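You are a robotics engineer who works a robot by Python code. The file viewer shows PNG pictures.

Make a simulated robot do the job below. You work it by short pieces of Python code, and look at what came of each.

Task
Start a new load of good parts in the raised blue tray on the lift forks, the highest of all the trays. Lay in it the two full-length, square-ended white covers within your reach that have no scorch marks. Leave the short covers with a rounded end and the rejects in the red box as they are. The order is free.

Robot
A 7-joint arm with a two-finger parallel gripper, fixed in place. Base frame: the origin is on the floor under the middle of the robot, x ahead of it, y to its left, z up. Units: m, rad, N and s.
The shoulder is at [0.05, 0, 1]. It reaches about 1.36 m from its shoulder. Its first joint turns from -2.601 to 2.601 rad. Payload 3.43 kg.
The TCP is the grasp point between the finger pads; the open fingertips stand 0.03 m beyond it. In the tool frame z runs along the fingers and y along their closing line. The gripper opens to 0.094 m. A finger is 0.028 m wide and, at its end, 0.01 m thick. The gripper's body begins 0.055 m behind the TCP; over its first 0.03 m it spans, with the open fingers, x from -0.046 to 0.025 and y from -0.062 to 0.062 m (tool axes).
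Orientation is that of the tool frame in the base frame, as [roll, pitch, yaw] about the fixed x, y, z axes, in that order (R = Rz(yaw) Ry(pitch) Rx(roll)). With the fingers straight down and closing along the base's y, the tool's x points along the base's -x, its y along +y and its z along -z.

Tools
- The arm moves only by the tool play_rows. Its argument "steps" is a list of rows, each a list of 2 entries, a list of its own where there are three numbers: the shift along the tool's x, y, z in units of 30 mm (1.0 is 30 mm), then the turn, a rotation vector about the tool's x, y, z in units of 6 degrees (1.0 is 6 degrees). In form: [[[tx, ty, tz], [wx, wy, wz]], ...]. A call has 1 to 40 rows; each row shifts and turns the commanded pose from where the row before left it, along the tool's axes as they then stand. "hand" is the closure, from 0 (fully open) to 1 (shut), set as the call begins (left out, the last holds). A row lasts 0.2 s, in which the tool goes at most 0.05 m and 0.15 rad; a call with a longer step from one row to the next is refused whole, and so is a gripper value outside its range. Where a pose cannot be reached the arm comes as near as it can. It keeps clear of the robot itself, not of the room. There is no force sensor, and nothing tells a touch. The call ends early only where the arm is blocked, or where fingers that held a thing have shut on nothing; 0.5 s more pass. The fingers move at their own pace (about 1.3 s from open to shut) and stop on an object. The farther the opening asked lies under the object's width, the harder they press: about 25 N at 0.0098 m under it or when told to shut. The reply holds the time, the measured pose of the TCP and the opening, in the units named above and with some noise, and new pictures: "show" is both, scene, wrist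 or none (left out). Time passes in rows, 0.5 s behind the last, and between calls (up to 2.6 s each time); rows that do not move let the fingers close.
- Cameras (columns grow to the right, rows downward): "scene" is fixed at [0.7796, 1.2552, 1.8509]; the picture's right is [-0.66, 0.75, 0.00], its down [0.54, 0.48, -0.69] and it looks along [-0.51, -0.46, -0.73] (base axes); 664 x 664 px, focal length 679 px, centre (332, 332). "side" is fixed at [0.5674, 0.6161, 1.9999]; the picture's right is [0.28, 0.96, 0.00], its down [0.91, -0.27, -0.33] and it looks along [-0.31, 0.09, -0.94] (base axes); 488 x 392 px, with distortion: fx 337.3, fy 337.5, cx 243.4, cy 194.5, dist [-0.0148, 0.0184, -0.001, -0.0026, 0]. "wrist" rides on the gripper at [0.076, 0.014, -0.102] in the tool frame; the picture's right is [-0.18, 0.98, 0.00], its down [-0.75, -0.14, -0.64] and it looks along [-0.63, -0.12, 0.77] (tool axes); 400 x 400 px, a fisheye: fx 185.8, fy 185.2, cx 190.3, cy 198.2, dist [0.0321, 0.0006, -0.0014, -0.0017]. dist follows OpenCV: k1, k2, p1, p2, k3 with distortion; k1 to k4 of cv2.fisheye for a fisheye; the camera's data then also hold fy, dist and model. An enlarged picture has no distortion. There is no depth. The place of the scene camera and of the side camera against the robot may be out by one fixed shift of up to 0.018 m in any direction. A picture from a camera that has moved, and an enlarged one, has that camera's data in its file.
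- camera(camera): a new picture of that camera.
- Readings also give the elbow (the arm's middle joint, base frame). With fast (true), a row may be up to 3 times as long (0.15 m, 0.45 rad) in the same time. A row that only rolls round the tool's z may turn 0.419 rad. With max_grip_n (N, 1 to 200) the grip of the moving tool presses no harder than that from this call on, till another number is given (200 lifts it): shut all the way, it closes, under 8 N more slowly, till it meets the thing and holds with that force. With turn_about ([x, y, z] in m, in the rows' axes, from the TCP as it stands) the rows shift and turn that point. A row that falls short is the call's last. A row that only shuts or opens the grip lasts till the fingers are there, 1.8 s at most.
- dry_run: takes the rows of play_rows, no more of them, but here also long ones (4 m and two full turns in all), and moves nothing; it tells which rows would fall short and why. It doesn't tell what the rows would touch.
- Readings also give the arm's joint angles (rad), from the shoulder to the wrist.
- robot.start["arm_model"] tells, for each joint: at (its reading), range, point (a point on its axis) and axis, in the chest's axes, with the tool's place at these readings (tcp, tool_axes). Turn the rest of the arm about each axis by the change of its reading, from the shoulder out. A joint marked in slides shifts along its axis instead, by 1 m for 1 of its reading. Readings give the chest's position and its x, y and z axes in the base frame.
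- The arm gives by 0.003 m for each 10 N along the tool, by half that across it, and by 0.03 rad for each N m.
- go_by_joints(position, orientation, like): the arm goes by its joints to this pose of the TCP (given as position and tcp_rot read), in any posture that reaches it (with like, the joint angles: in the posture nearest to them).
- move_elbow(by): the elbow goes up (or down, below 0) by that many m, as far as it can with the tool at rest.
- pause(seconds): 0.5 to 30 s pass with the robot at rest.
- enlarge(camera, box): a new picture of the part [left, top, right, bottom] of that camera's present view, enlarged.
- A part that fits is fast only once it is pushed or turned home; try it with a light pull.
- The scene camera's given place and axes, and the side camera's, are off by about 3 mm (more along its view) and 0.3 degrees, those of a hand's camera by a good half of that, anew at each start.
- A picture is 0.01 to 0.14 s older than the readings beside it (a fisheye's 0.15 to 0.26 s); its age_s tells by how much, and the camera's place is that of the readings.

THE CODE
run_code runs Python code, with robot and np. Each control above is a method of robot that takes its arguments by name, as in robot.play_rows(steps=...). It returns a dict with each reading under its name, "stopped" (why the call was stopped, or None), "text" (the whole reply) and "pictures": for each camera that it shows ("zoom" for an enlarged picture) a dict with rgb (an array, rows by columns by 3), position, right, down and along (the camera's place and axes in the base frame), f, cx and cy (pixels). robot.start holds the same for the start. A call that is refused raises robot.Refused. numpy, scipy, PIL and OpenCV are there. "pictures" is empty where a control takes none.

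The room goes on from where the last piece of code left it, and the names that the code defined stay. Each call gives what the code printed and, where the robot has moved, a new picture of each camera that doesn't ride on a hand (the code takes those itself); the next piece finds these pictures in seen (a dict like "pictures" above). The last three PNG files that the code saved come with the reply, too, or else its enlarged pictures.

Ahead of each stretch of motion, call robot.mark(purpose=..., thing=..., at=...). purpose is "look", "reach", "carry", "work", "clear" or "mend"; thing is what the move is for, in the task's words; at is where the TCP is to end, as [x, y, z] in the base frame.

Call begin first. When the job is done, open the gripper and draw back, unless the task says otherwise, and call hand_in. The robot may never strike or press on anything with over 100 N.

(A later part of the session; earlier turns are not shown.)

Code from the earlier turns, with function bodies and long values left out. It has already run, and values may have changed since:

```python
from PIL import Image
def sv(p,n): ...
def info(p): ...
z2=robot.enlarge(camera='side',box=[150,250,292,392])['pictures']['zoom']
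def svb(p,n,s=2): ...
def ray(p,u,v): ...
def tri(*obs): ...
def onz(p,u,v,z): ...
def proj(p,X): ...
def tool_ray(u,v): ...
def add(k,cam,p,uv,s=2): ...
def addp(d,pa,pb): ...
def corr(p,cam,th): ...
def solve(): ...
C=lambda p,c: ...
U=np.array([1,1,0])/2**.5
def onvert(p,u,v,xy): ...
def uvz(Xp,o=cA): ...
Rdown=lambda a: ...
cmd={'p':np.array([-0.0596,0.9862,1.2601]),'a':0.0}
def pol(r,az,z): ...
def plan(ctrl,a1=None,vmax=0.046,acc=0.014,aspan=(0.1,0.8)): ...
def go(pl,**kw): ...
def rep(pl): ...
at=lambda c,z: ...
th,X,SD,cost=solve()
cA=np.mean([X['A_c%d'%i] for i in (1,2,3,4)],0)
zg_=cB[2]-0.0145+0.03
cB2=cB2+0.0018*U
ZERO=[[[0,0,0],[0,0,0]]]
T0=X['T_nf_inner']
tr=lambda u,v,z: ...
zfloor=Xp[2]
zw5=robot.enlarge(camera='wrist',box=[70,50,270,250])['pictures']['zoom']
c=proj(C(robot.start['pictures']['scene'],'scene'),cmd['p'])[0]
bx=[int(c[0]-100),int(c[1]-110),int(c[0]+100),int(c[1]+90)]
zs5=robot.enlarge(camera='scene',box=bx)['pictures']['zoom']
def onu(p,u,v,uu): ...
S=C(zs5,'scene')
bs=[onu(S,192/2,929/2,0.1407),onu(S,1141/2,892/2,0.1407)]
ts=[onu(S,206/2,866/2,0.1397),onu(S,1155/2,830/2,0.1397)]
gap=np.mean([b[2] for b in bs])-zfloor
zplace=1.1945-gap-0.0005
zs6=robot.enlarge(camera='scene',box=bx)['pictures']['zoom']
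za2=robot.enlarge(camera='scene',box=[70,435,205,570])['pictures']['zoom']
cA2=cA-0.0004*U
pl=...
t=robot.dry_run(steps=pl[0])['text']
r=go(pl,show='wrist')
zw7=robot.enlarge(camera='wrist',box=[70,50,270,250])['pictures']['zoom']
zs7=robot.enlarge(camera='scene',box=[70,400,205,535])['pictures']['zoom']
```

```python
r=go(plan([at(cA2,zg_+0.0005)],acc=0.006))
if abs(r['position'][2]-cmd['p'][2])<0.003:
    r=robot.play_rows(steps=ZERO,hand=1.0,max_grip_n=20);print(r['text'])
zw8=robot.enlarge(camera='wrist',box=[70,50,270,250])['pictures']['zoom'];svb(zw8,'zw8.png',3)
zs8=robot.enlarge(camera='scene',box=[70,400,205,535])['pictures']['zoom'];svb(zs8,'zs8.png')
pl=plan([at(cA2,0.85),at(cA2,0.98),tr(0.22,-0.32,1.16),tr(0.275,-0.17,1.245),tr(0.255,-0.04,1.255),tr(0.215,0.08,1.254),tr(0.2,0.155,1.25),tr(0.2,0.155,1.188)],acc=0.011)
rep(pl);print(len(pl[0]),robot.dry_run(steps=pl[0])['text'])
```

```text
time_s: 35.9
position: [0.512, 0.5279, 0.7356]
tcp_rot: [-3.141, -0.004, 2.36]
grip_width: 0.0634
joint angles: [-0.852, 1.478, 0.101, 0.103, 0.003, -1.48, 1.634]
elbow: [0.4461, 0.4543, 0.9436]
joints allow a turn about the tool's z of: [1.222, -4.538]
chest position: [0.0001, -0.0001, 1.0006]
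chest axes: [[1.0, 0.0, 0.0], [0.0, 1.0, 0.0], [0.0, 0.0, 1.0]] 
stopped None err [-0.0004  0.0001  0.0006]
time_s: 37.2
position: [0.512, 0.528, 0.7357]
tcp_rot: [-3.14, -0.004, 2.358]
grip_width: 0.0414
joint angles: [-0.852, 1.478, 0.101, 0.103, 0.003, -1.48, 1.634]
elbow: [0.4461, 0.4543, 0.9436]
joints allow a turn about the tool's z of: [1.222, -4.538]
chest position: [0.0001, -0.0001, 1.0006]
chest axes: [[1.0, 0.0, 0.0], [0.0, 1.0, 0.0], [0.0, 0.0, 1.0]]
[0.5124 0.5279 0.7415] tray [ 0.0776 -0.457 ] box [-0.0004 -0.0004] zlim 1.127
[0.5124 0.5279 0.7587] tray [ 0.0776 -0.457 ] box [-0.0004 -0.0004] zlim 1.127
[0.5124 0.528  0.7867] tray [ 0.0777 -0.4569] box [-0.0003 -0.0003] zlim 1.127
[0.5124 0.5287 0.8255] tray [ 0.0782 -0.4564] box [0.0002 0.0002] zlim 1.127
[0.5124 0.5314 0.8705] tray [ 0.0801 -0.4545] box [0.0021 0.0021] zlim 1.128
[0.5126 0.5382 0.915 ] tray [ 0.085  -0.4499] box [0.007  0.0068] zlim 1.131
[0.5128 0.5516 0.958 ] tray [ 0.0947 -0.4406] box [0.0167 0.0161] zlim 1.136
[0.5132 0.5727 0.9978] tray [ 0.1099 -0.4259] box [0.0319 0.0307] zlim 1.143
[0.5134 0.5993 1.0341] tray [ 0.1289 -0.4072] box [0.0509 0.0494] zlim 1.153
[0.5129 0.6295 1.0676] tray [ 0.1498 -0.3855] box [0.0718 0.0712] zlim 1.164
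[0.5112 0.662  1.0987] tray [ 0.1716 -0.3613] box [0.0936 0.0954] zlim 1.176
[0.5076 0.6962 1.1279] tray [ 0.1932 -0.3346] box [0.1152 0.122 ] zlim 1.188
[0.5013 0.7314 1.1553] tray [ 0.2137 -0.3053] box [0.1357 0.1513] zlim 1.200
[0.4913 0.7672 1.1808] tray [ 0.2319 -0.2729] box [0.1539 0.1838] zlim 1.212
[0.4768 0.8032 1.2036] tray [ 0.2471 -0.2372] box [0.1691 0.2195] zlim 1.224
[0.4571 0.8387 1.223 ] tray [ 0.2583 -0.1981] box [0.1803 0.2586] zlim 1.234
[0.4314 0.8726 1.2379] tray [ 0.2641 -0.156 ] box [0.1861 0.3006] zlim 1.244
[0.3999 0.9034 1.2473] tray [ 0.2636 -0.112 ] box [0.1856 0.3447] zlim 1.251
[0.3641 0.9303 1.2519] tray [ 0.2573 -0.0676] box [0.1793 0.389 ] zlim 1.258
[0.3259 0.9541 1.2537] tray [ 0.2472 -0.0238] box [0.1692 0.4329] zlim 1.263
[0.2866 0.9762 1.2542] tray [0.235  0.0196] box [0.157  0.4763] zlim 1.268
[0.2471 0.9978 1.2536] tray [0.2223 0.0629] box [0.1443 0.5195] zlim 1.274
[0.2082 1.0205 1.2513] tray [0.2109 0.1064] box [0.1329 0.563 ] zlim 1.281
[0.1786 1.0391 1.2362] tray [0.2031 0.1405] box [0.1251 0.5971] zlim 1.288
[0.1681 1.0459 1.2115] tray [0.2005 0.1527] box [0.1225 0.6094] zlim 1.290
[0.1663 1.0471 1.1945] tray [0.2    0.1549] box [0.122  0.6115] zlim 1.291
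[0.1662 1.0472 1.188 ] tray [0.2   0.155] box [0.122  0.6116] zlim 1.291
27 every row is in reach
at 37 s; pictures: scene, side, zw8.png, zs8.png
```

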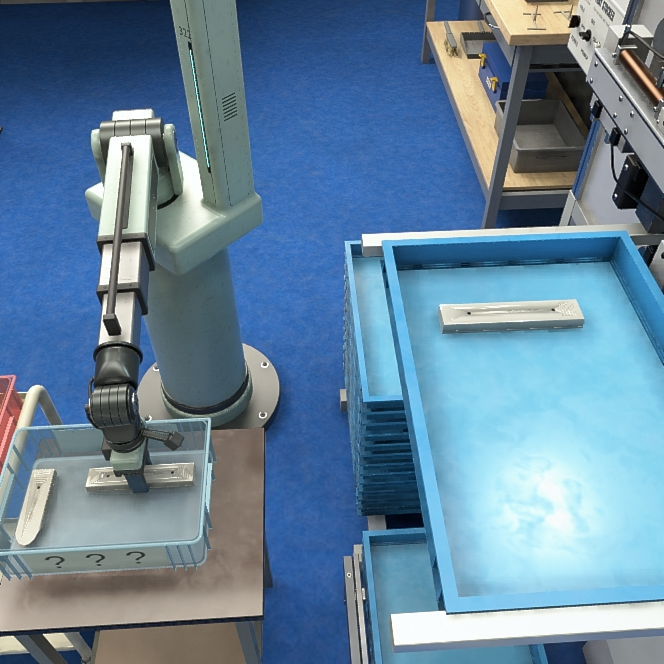

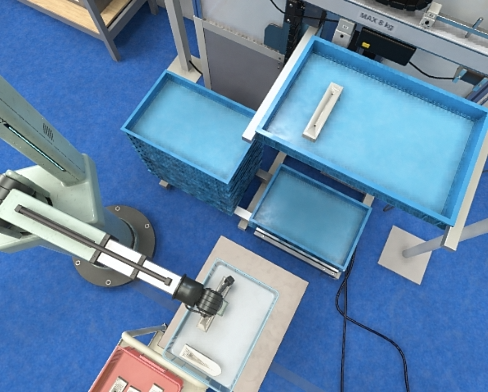

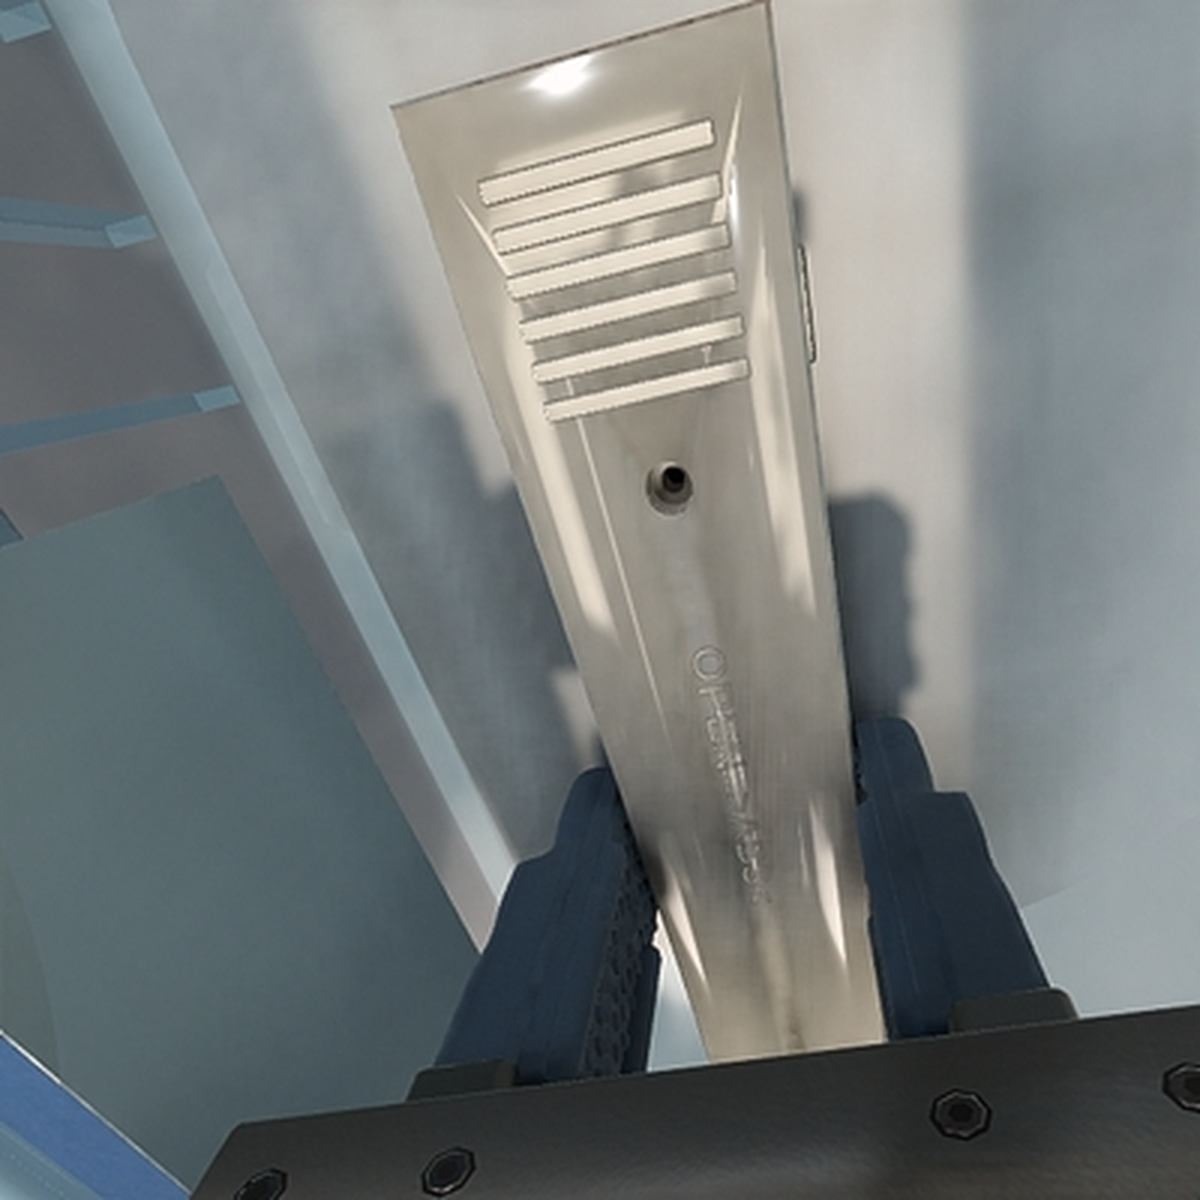

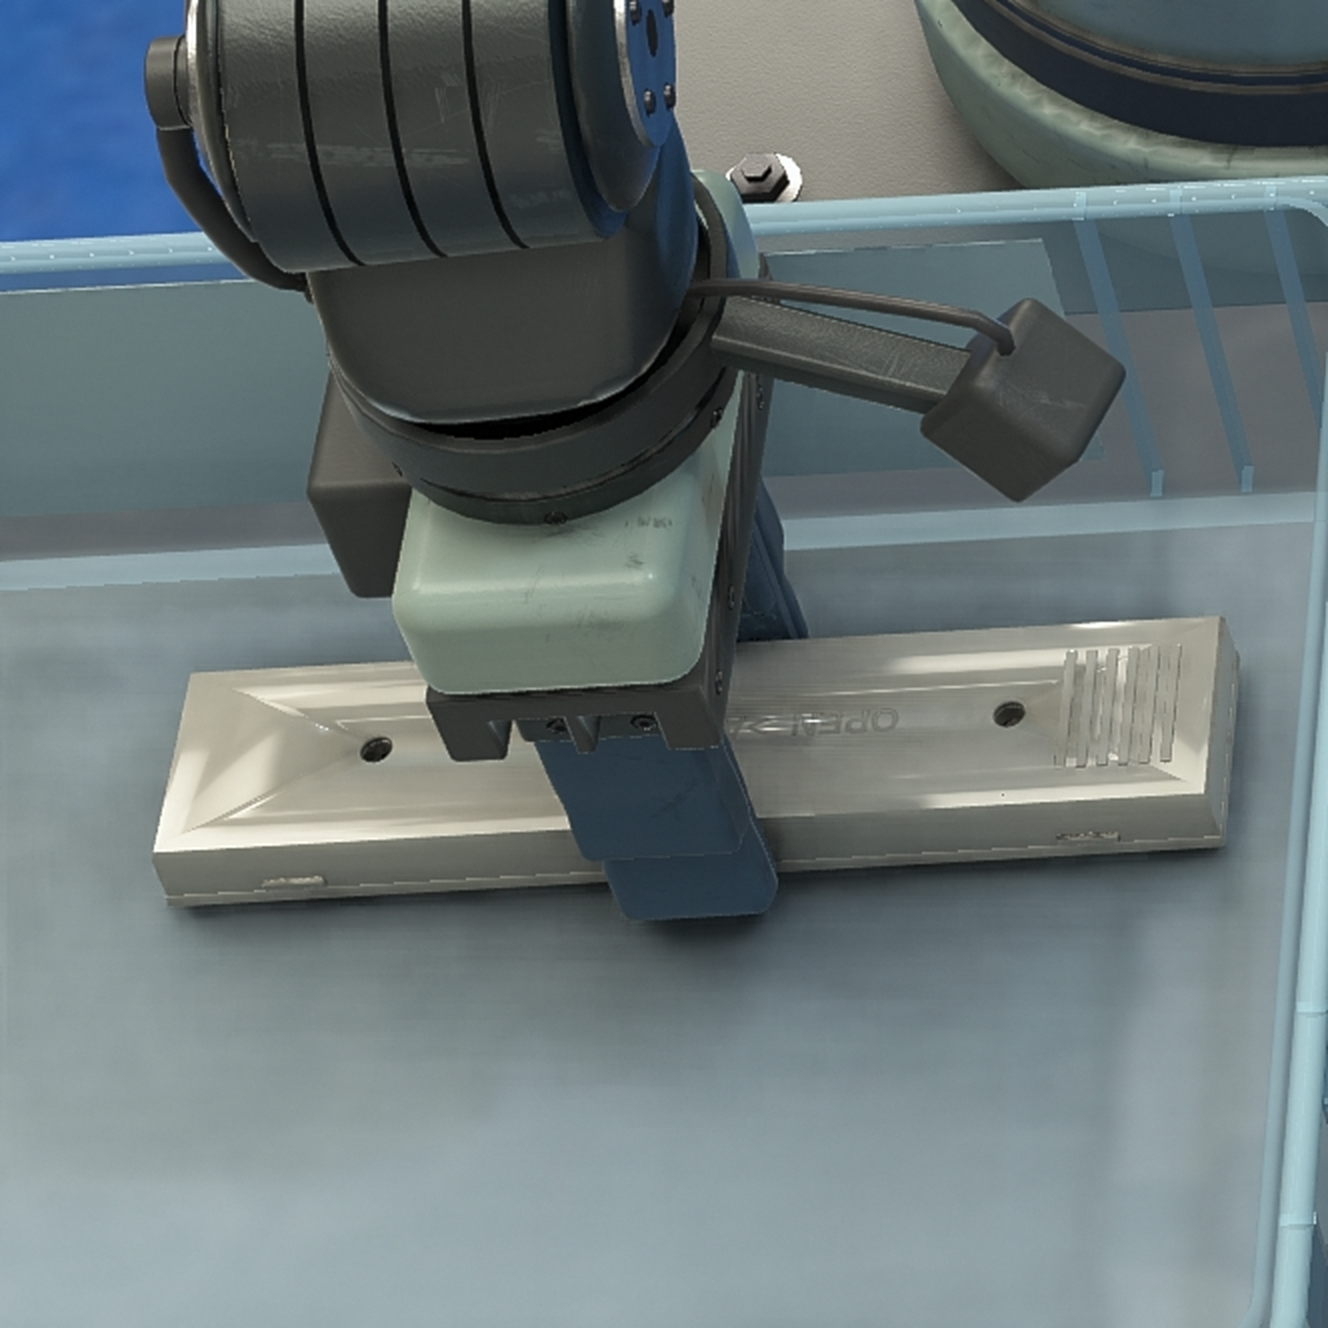

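```python
pend=tr(0.2,0.155,zplace+0.001)
dz=1.188-pend[2];fr=np.array([0.36,0.3,0.22,0.12])
pl2=(pl[0]+[[[0,0,float(f*dz/0.03)],[0,0,0]] for f in fr],np.vstack([pl[1],pend]),pl[2])
robot.mark(purpose='carry',thing='second full-length white cover',at=pend.tolist())
r=go(pl2)
zw9=robot.enlarge(camera='wrist',box=[70,50,270,250])['pictures']['zoom'];svb(zw9,'zw9.png',3)
zs9=robot.enlarge(camera='scene',box=[420,220,620,420])['pictures']['zoom'];svb(zs9,'zs9.png')
```

```text
time_s: 43.6
position: [0.1656, 1.0474, 1.1728]
tcp_rot: [-3.14, -0.004, 2.358]
grip_width: 0.0414
joint angles: [-1.461, 1.911, 0.309, 0.309, 0.003, -1.909, 2.244]
elbow: [0.1553, 0.9555, 1.3372]
joints allow a turn about the tool's z of: [0.698, -5.236]
chest position: [0.0001, -0.0002, 1.0006]
chest axes: [[1.0, 0.0, 0.0], [0.0, 1.0, 0.0001], [0.0, -0.0001, 1.0]] 
stopped None err [-0.0006  0.0002  0.0009]
at 44 s; pictures: scene, side, zw9.png, zs9.png
```

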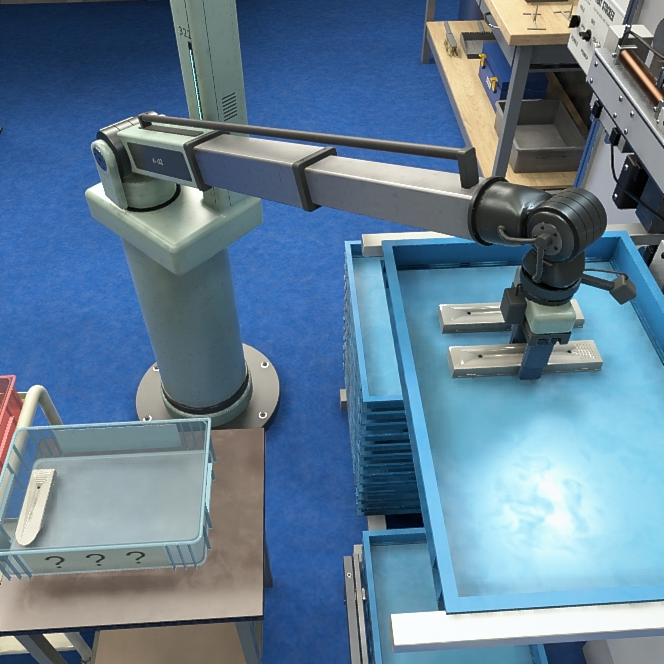

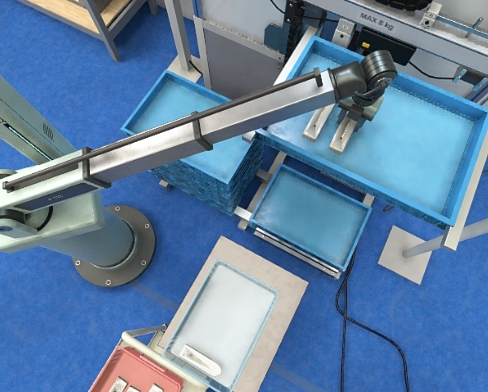

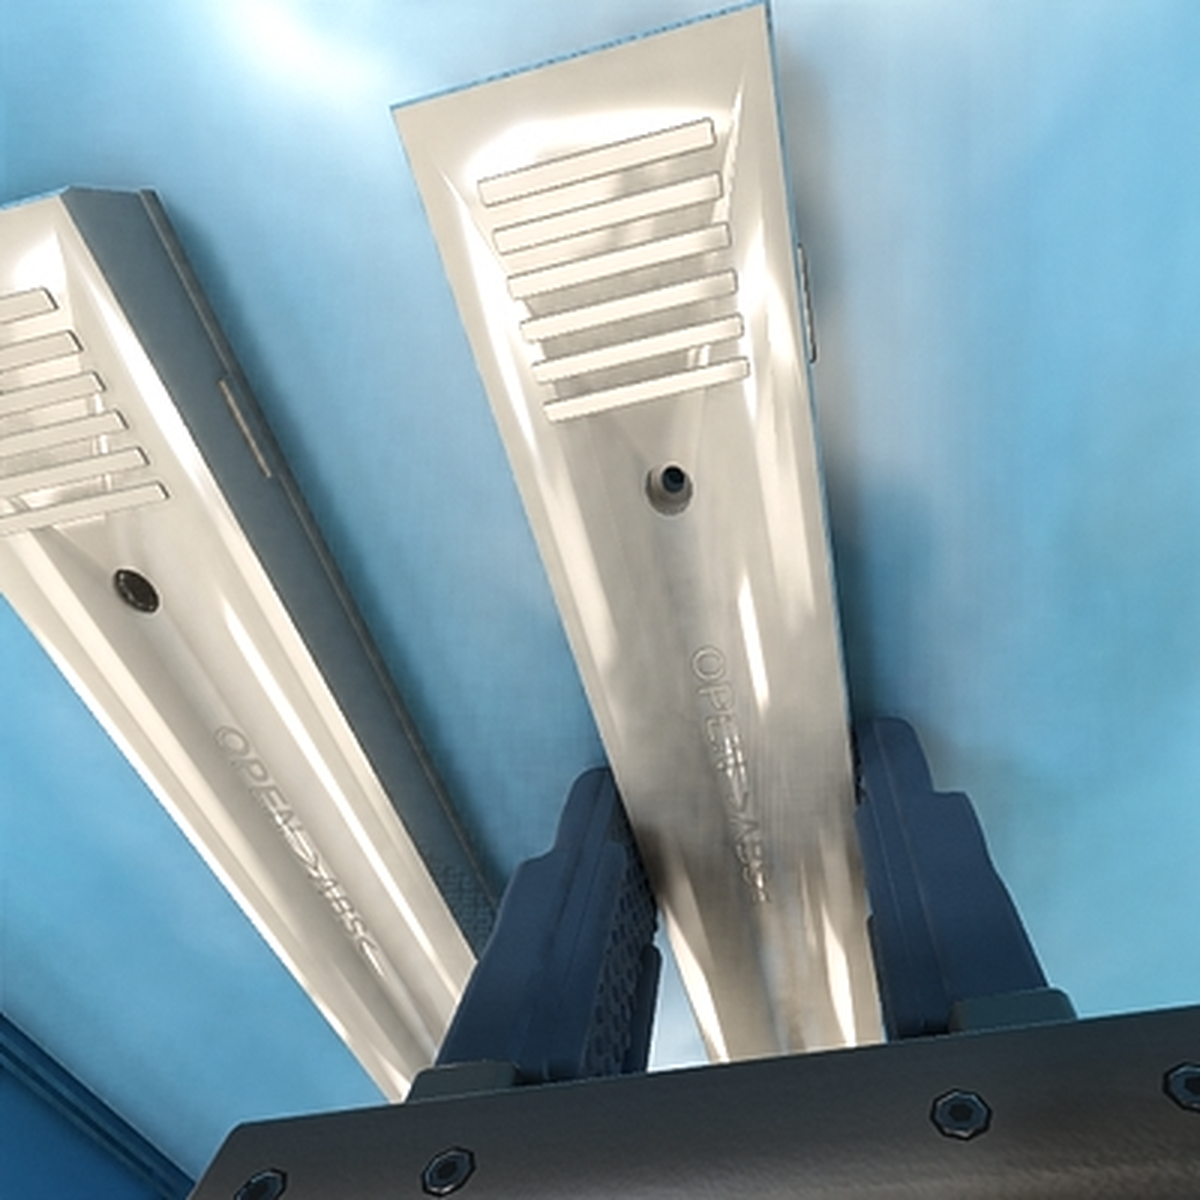

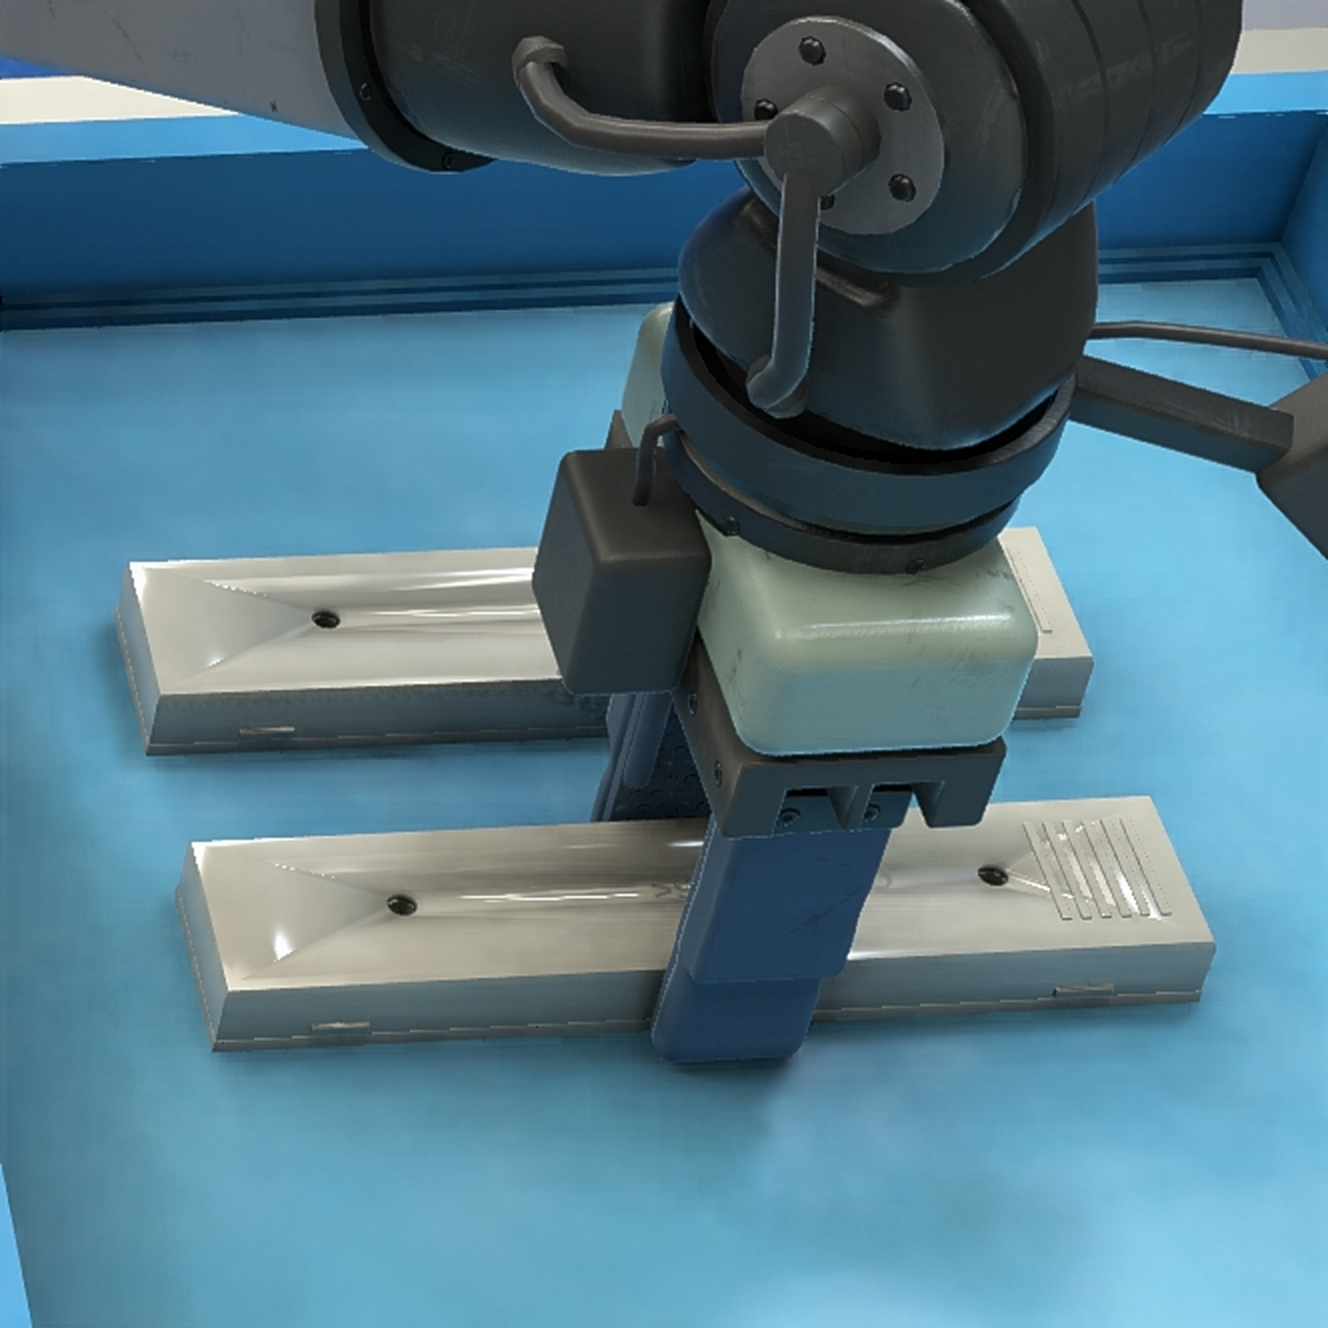

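```python
pl=plan([tr(0.2,0.155,1.225),tr(0.205,0.135,1.268),tr(0.25,0.06,1.275),tr(0.3,-0.03,1.275)],acc=0.014)
t=robot.dry_run(steps=pl[0])['text'];print(len(pl[0]),t)
assert 'every row is in reach' in t
robot.mark(purpose='clear',thing='second full-length white cover',at=pl[1][-1].tolist())
r=robot.play_rows(steps=ZERO,hand=0.38);print(r['position'],r['grip_width'])
assert r['grip_width']>0.053
r=go(pl,hand=0.0)
zs10=robot.enlarge(camera='scene',box=[420,220,620,420])['pictures']['zoom'];svb(zs10,'zs10.png')
zz=robot.enlarge(camera='side',box=[150,250,292,392])['pictures']['zoom']
Image.fromarray(np.hstack([z2['rgb'],zz['rgb']]).astype('uint8')).save('cmp.png')
```

```text
10 every row is in reach
[0.1662, 1.048, 1.1711] 0.0582
time_s: 46.8
position: [0.3666, 0.9873, 1.2743]
tcp_rot: [3.141, -0.004, 2.358]
grip_width: 0.0941
joint angles: [-1.26, 2.0, 0.319, 0.321, 0.003, -1.998, 2.044]
elbow: [0.3411, 0.8992, 1.4328]
joints allow a turn about the tool's z of: [0.873, -1.571]
chest position: [0.0001, -0.0001, 1.0006]
chest axes: [[1.0, 0.0, 0.0], [0.0, 1.0, 0.0], [0.0, 0.0, 1.0]] 
stopped None err [-0.0011  0.0002 -0.0007]
at 47 s; pictures: scene, side, zs10.png, cmp.png
```

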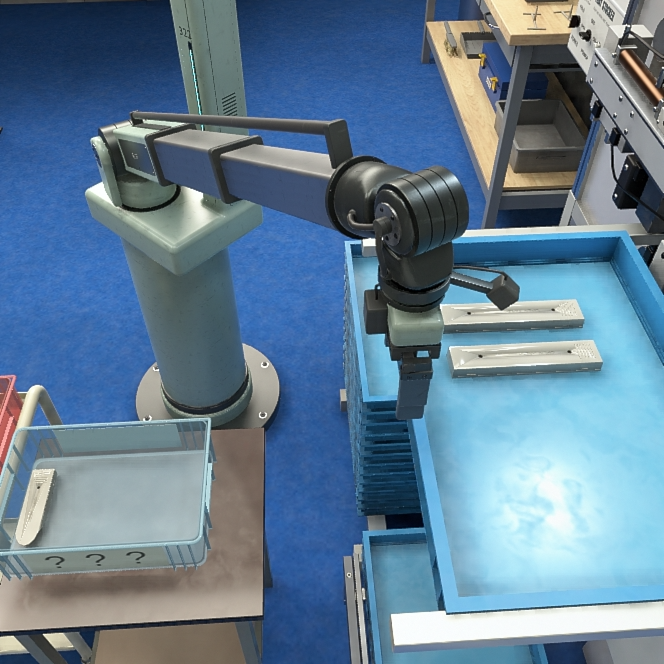

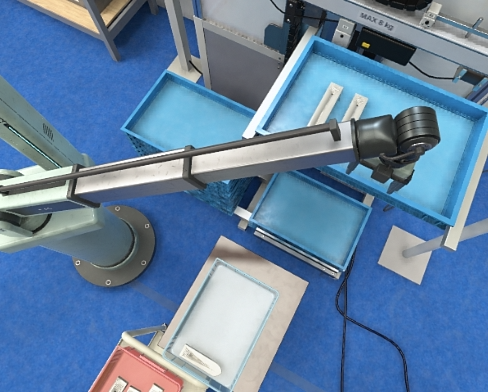

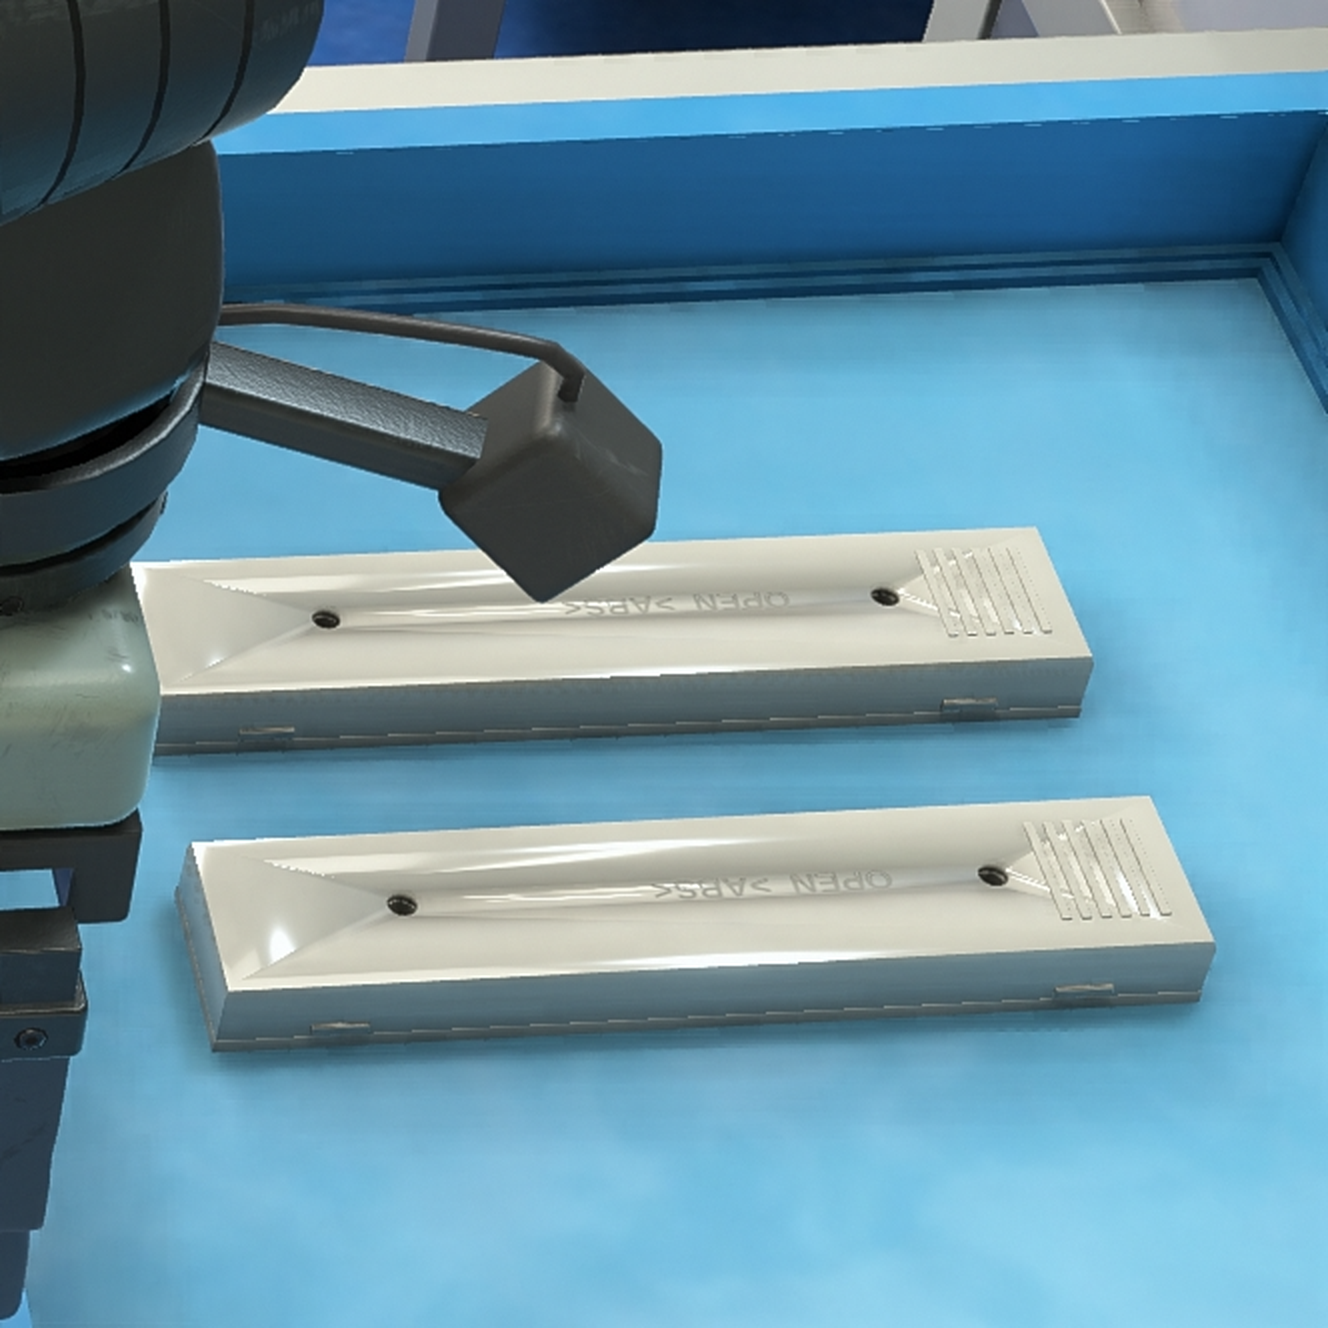

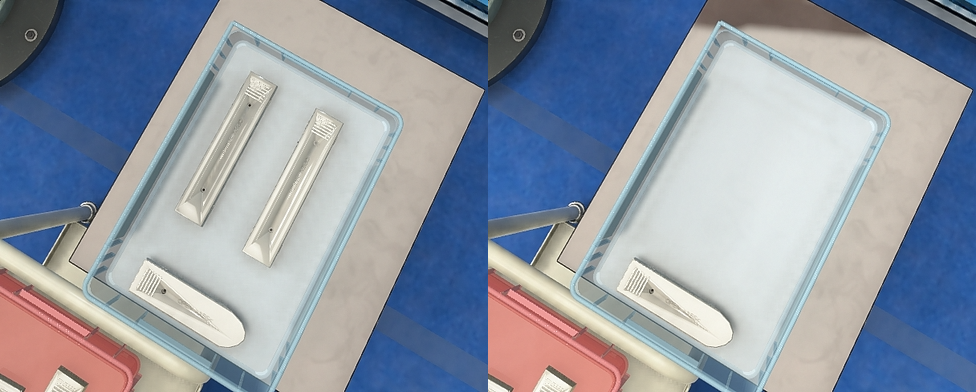

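Request:
hand_in()

```text
Handed in.
```

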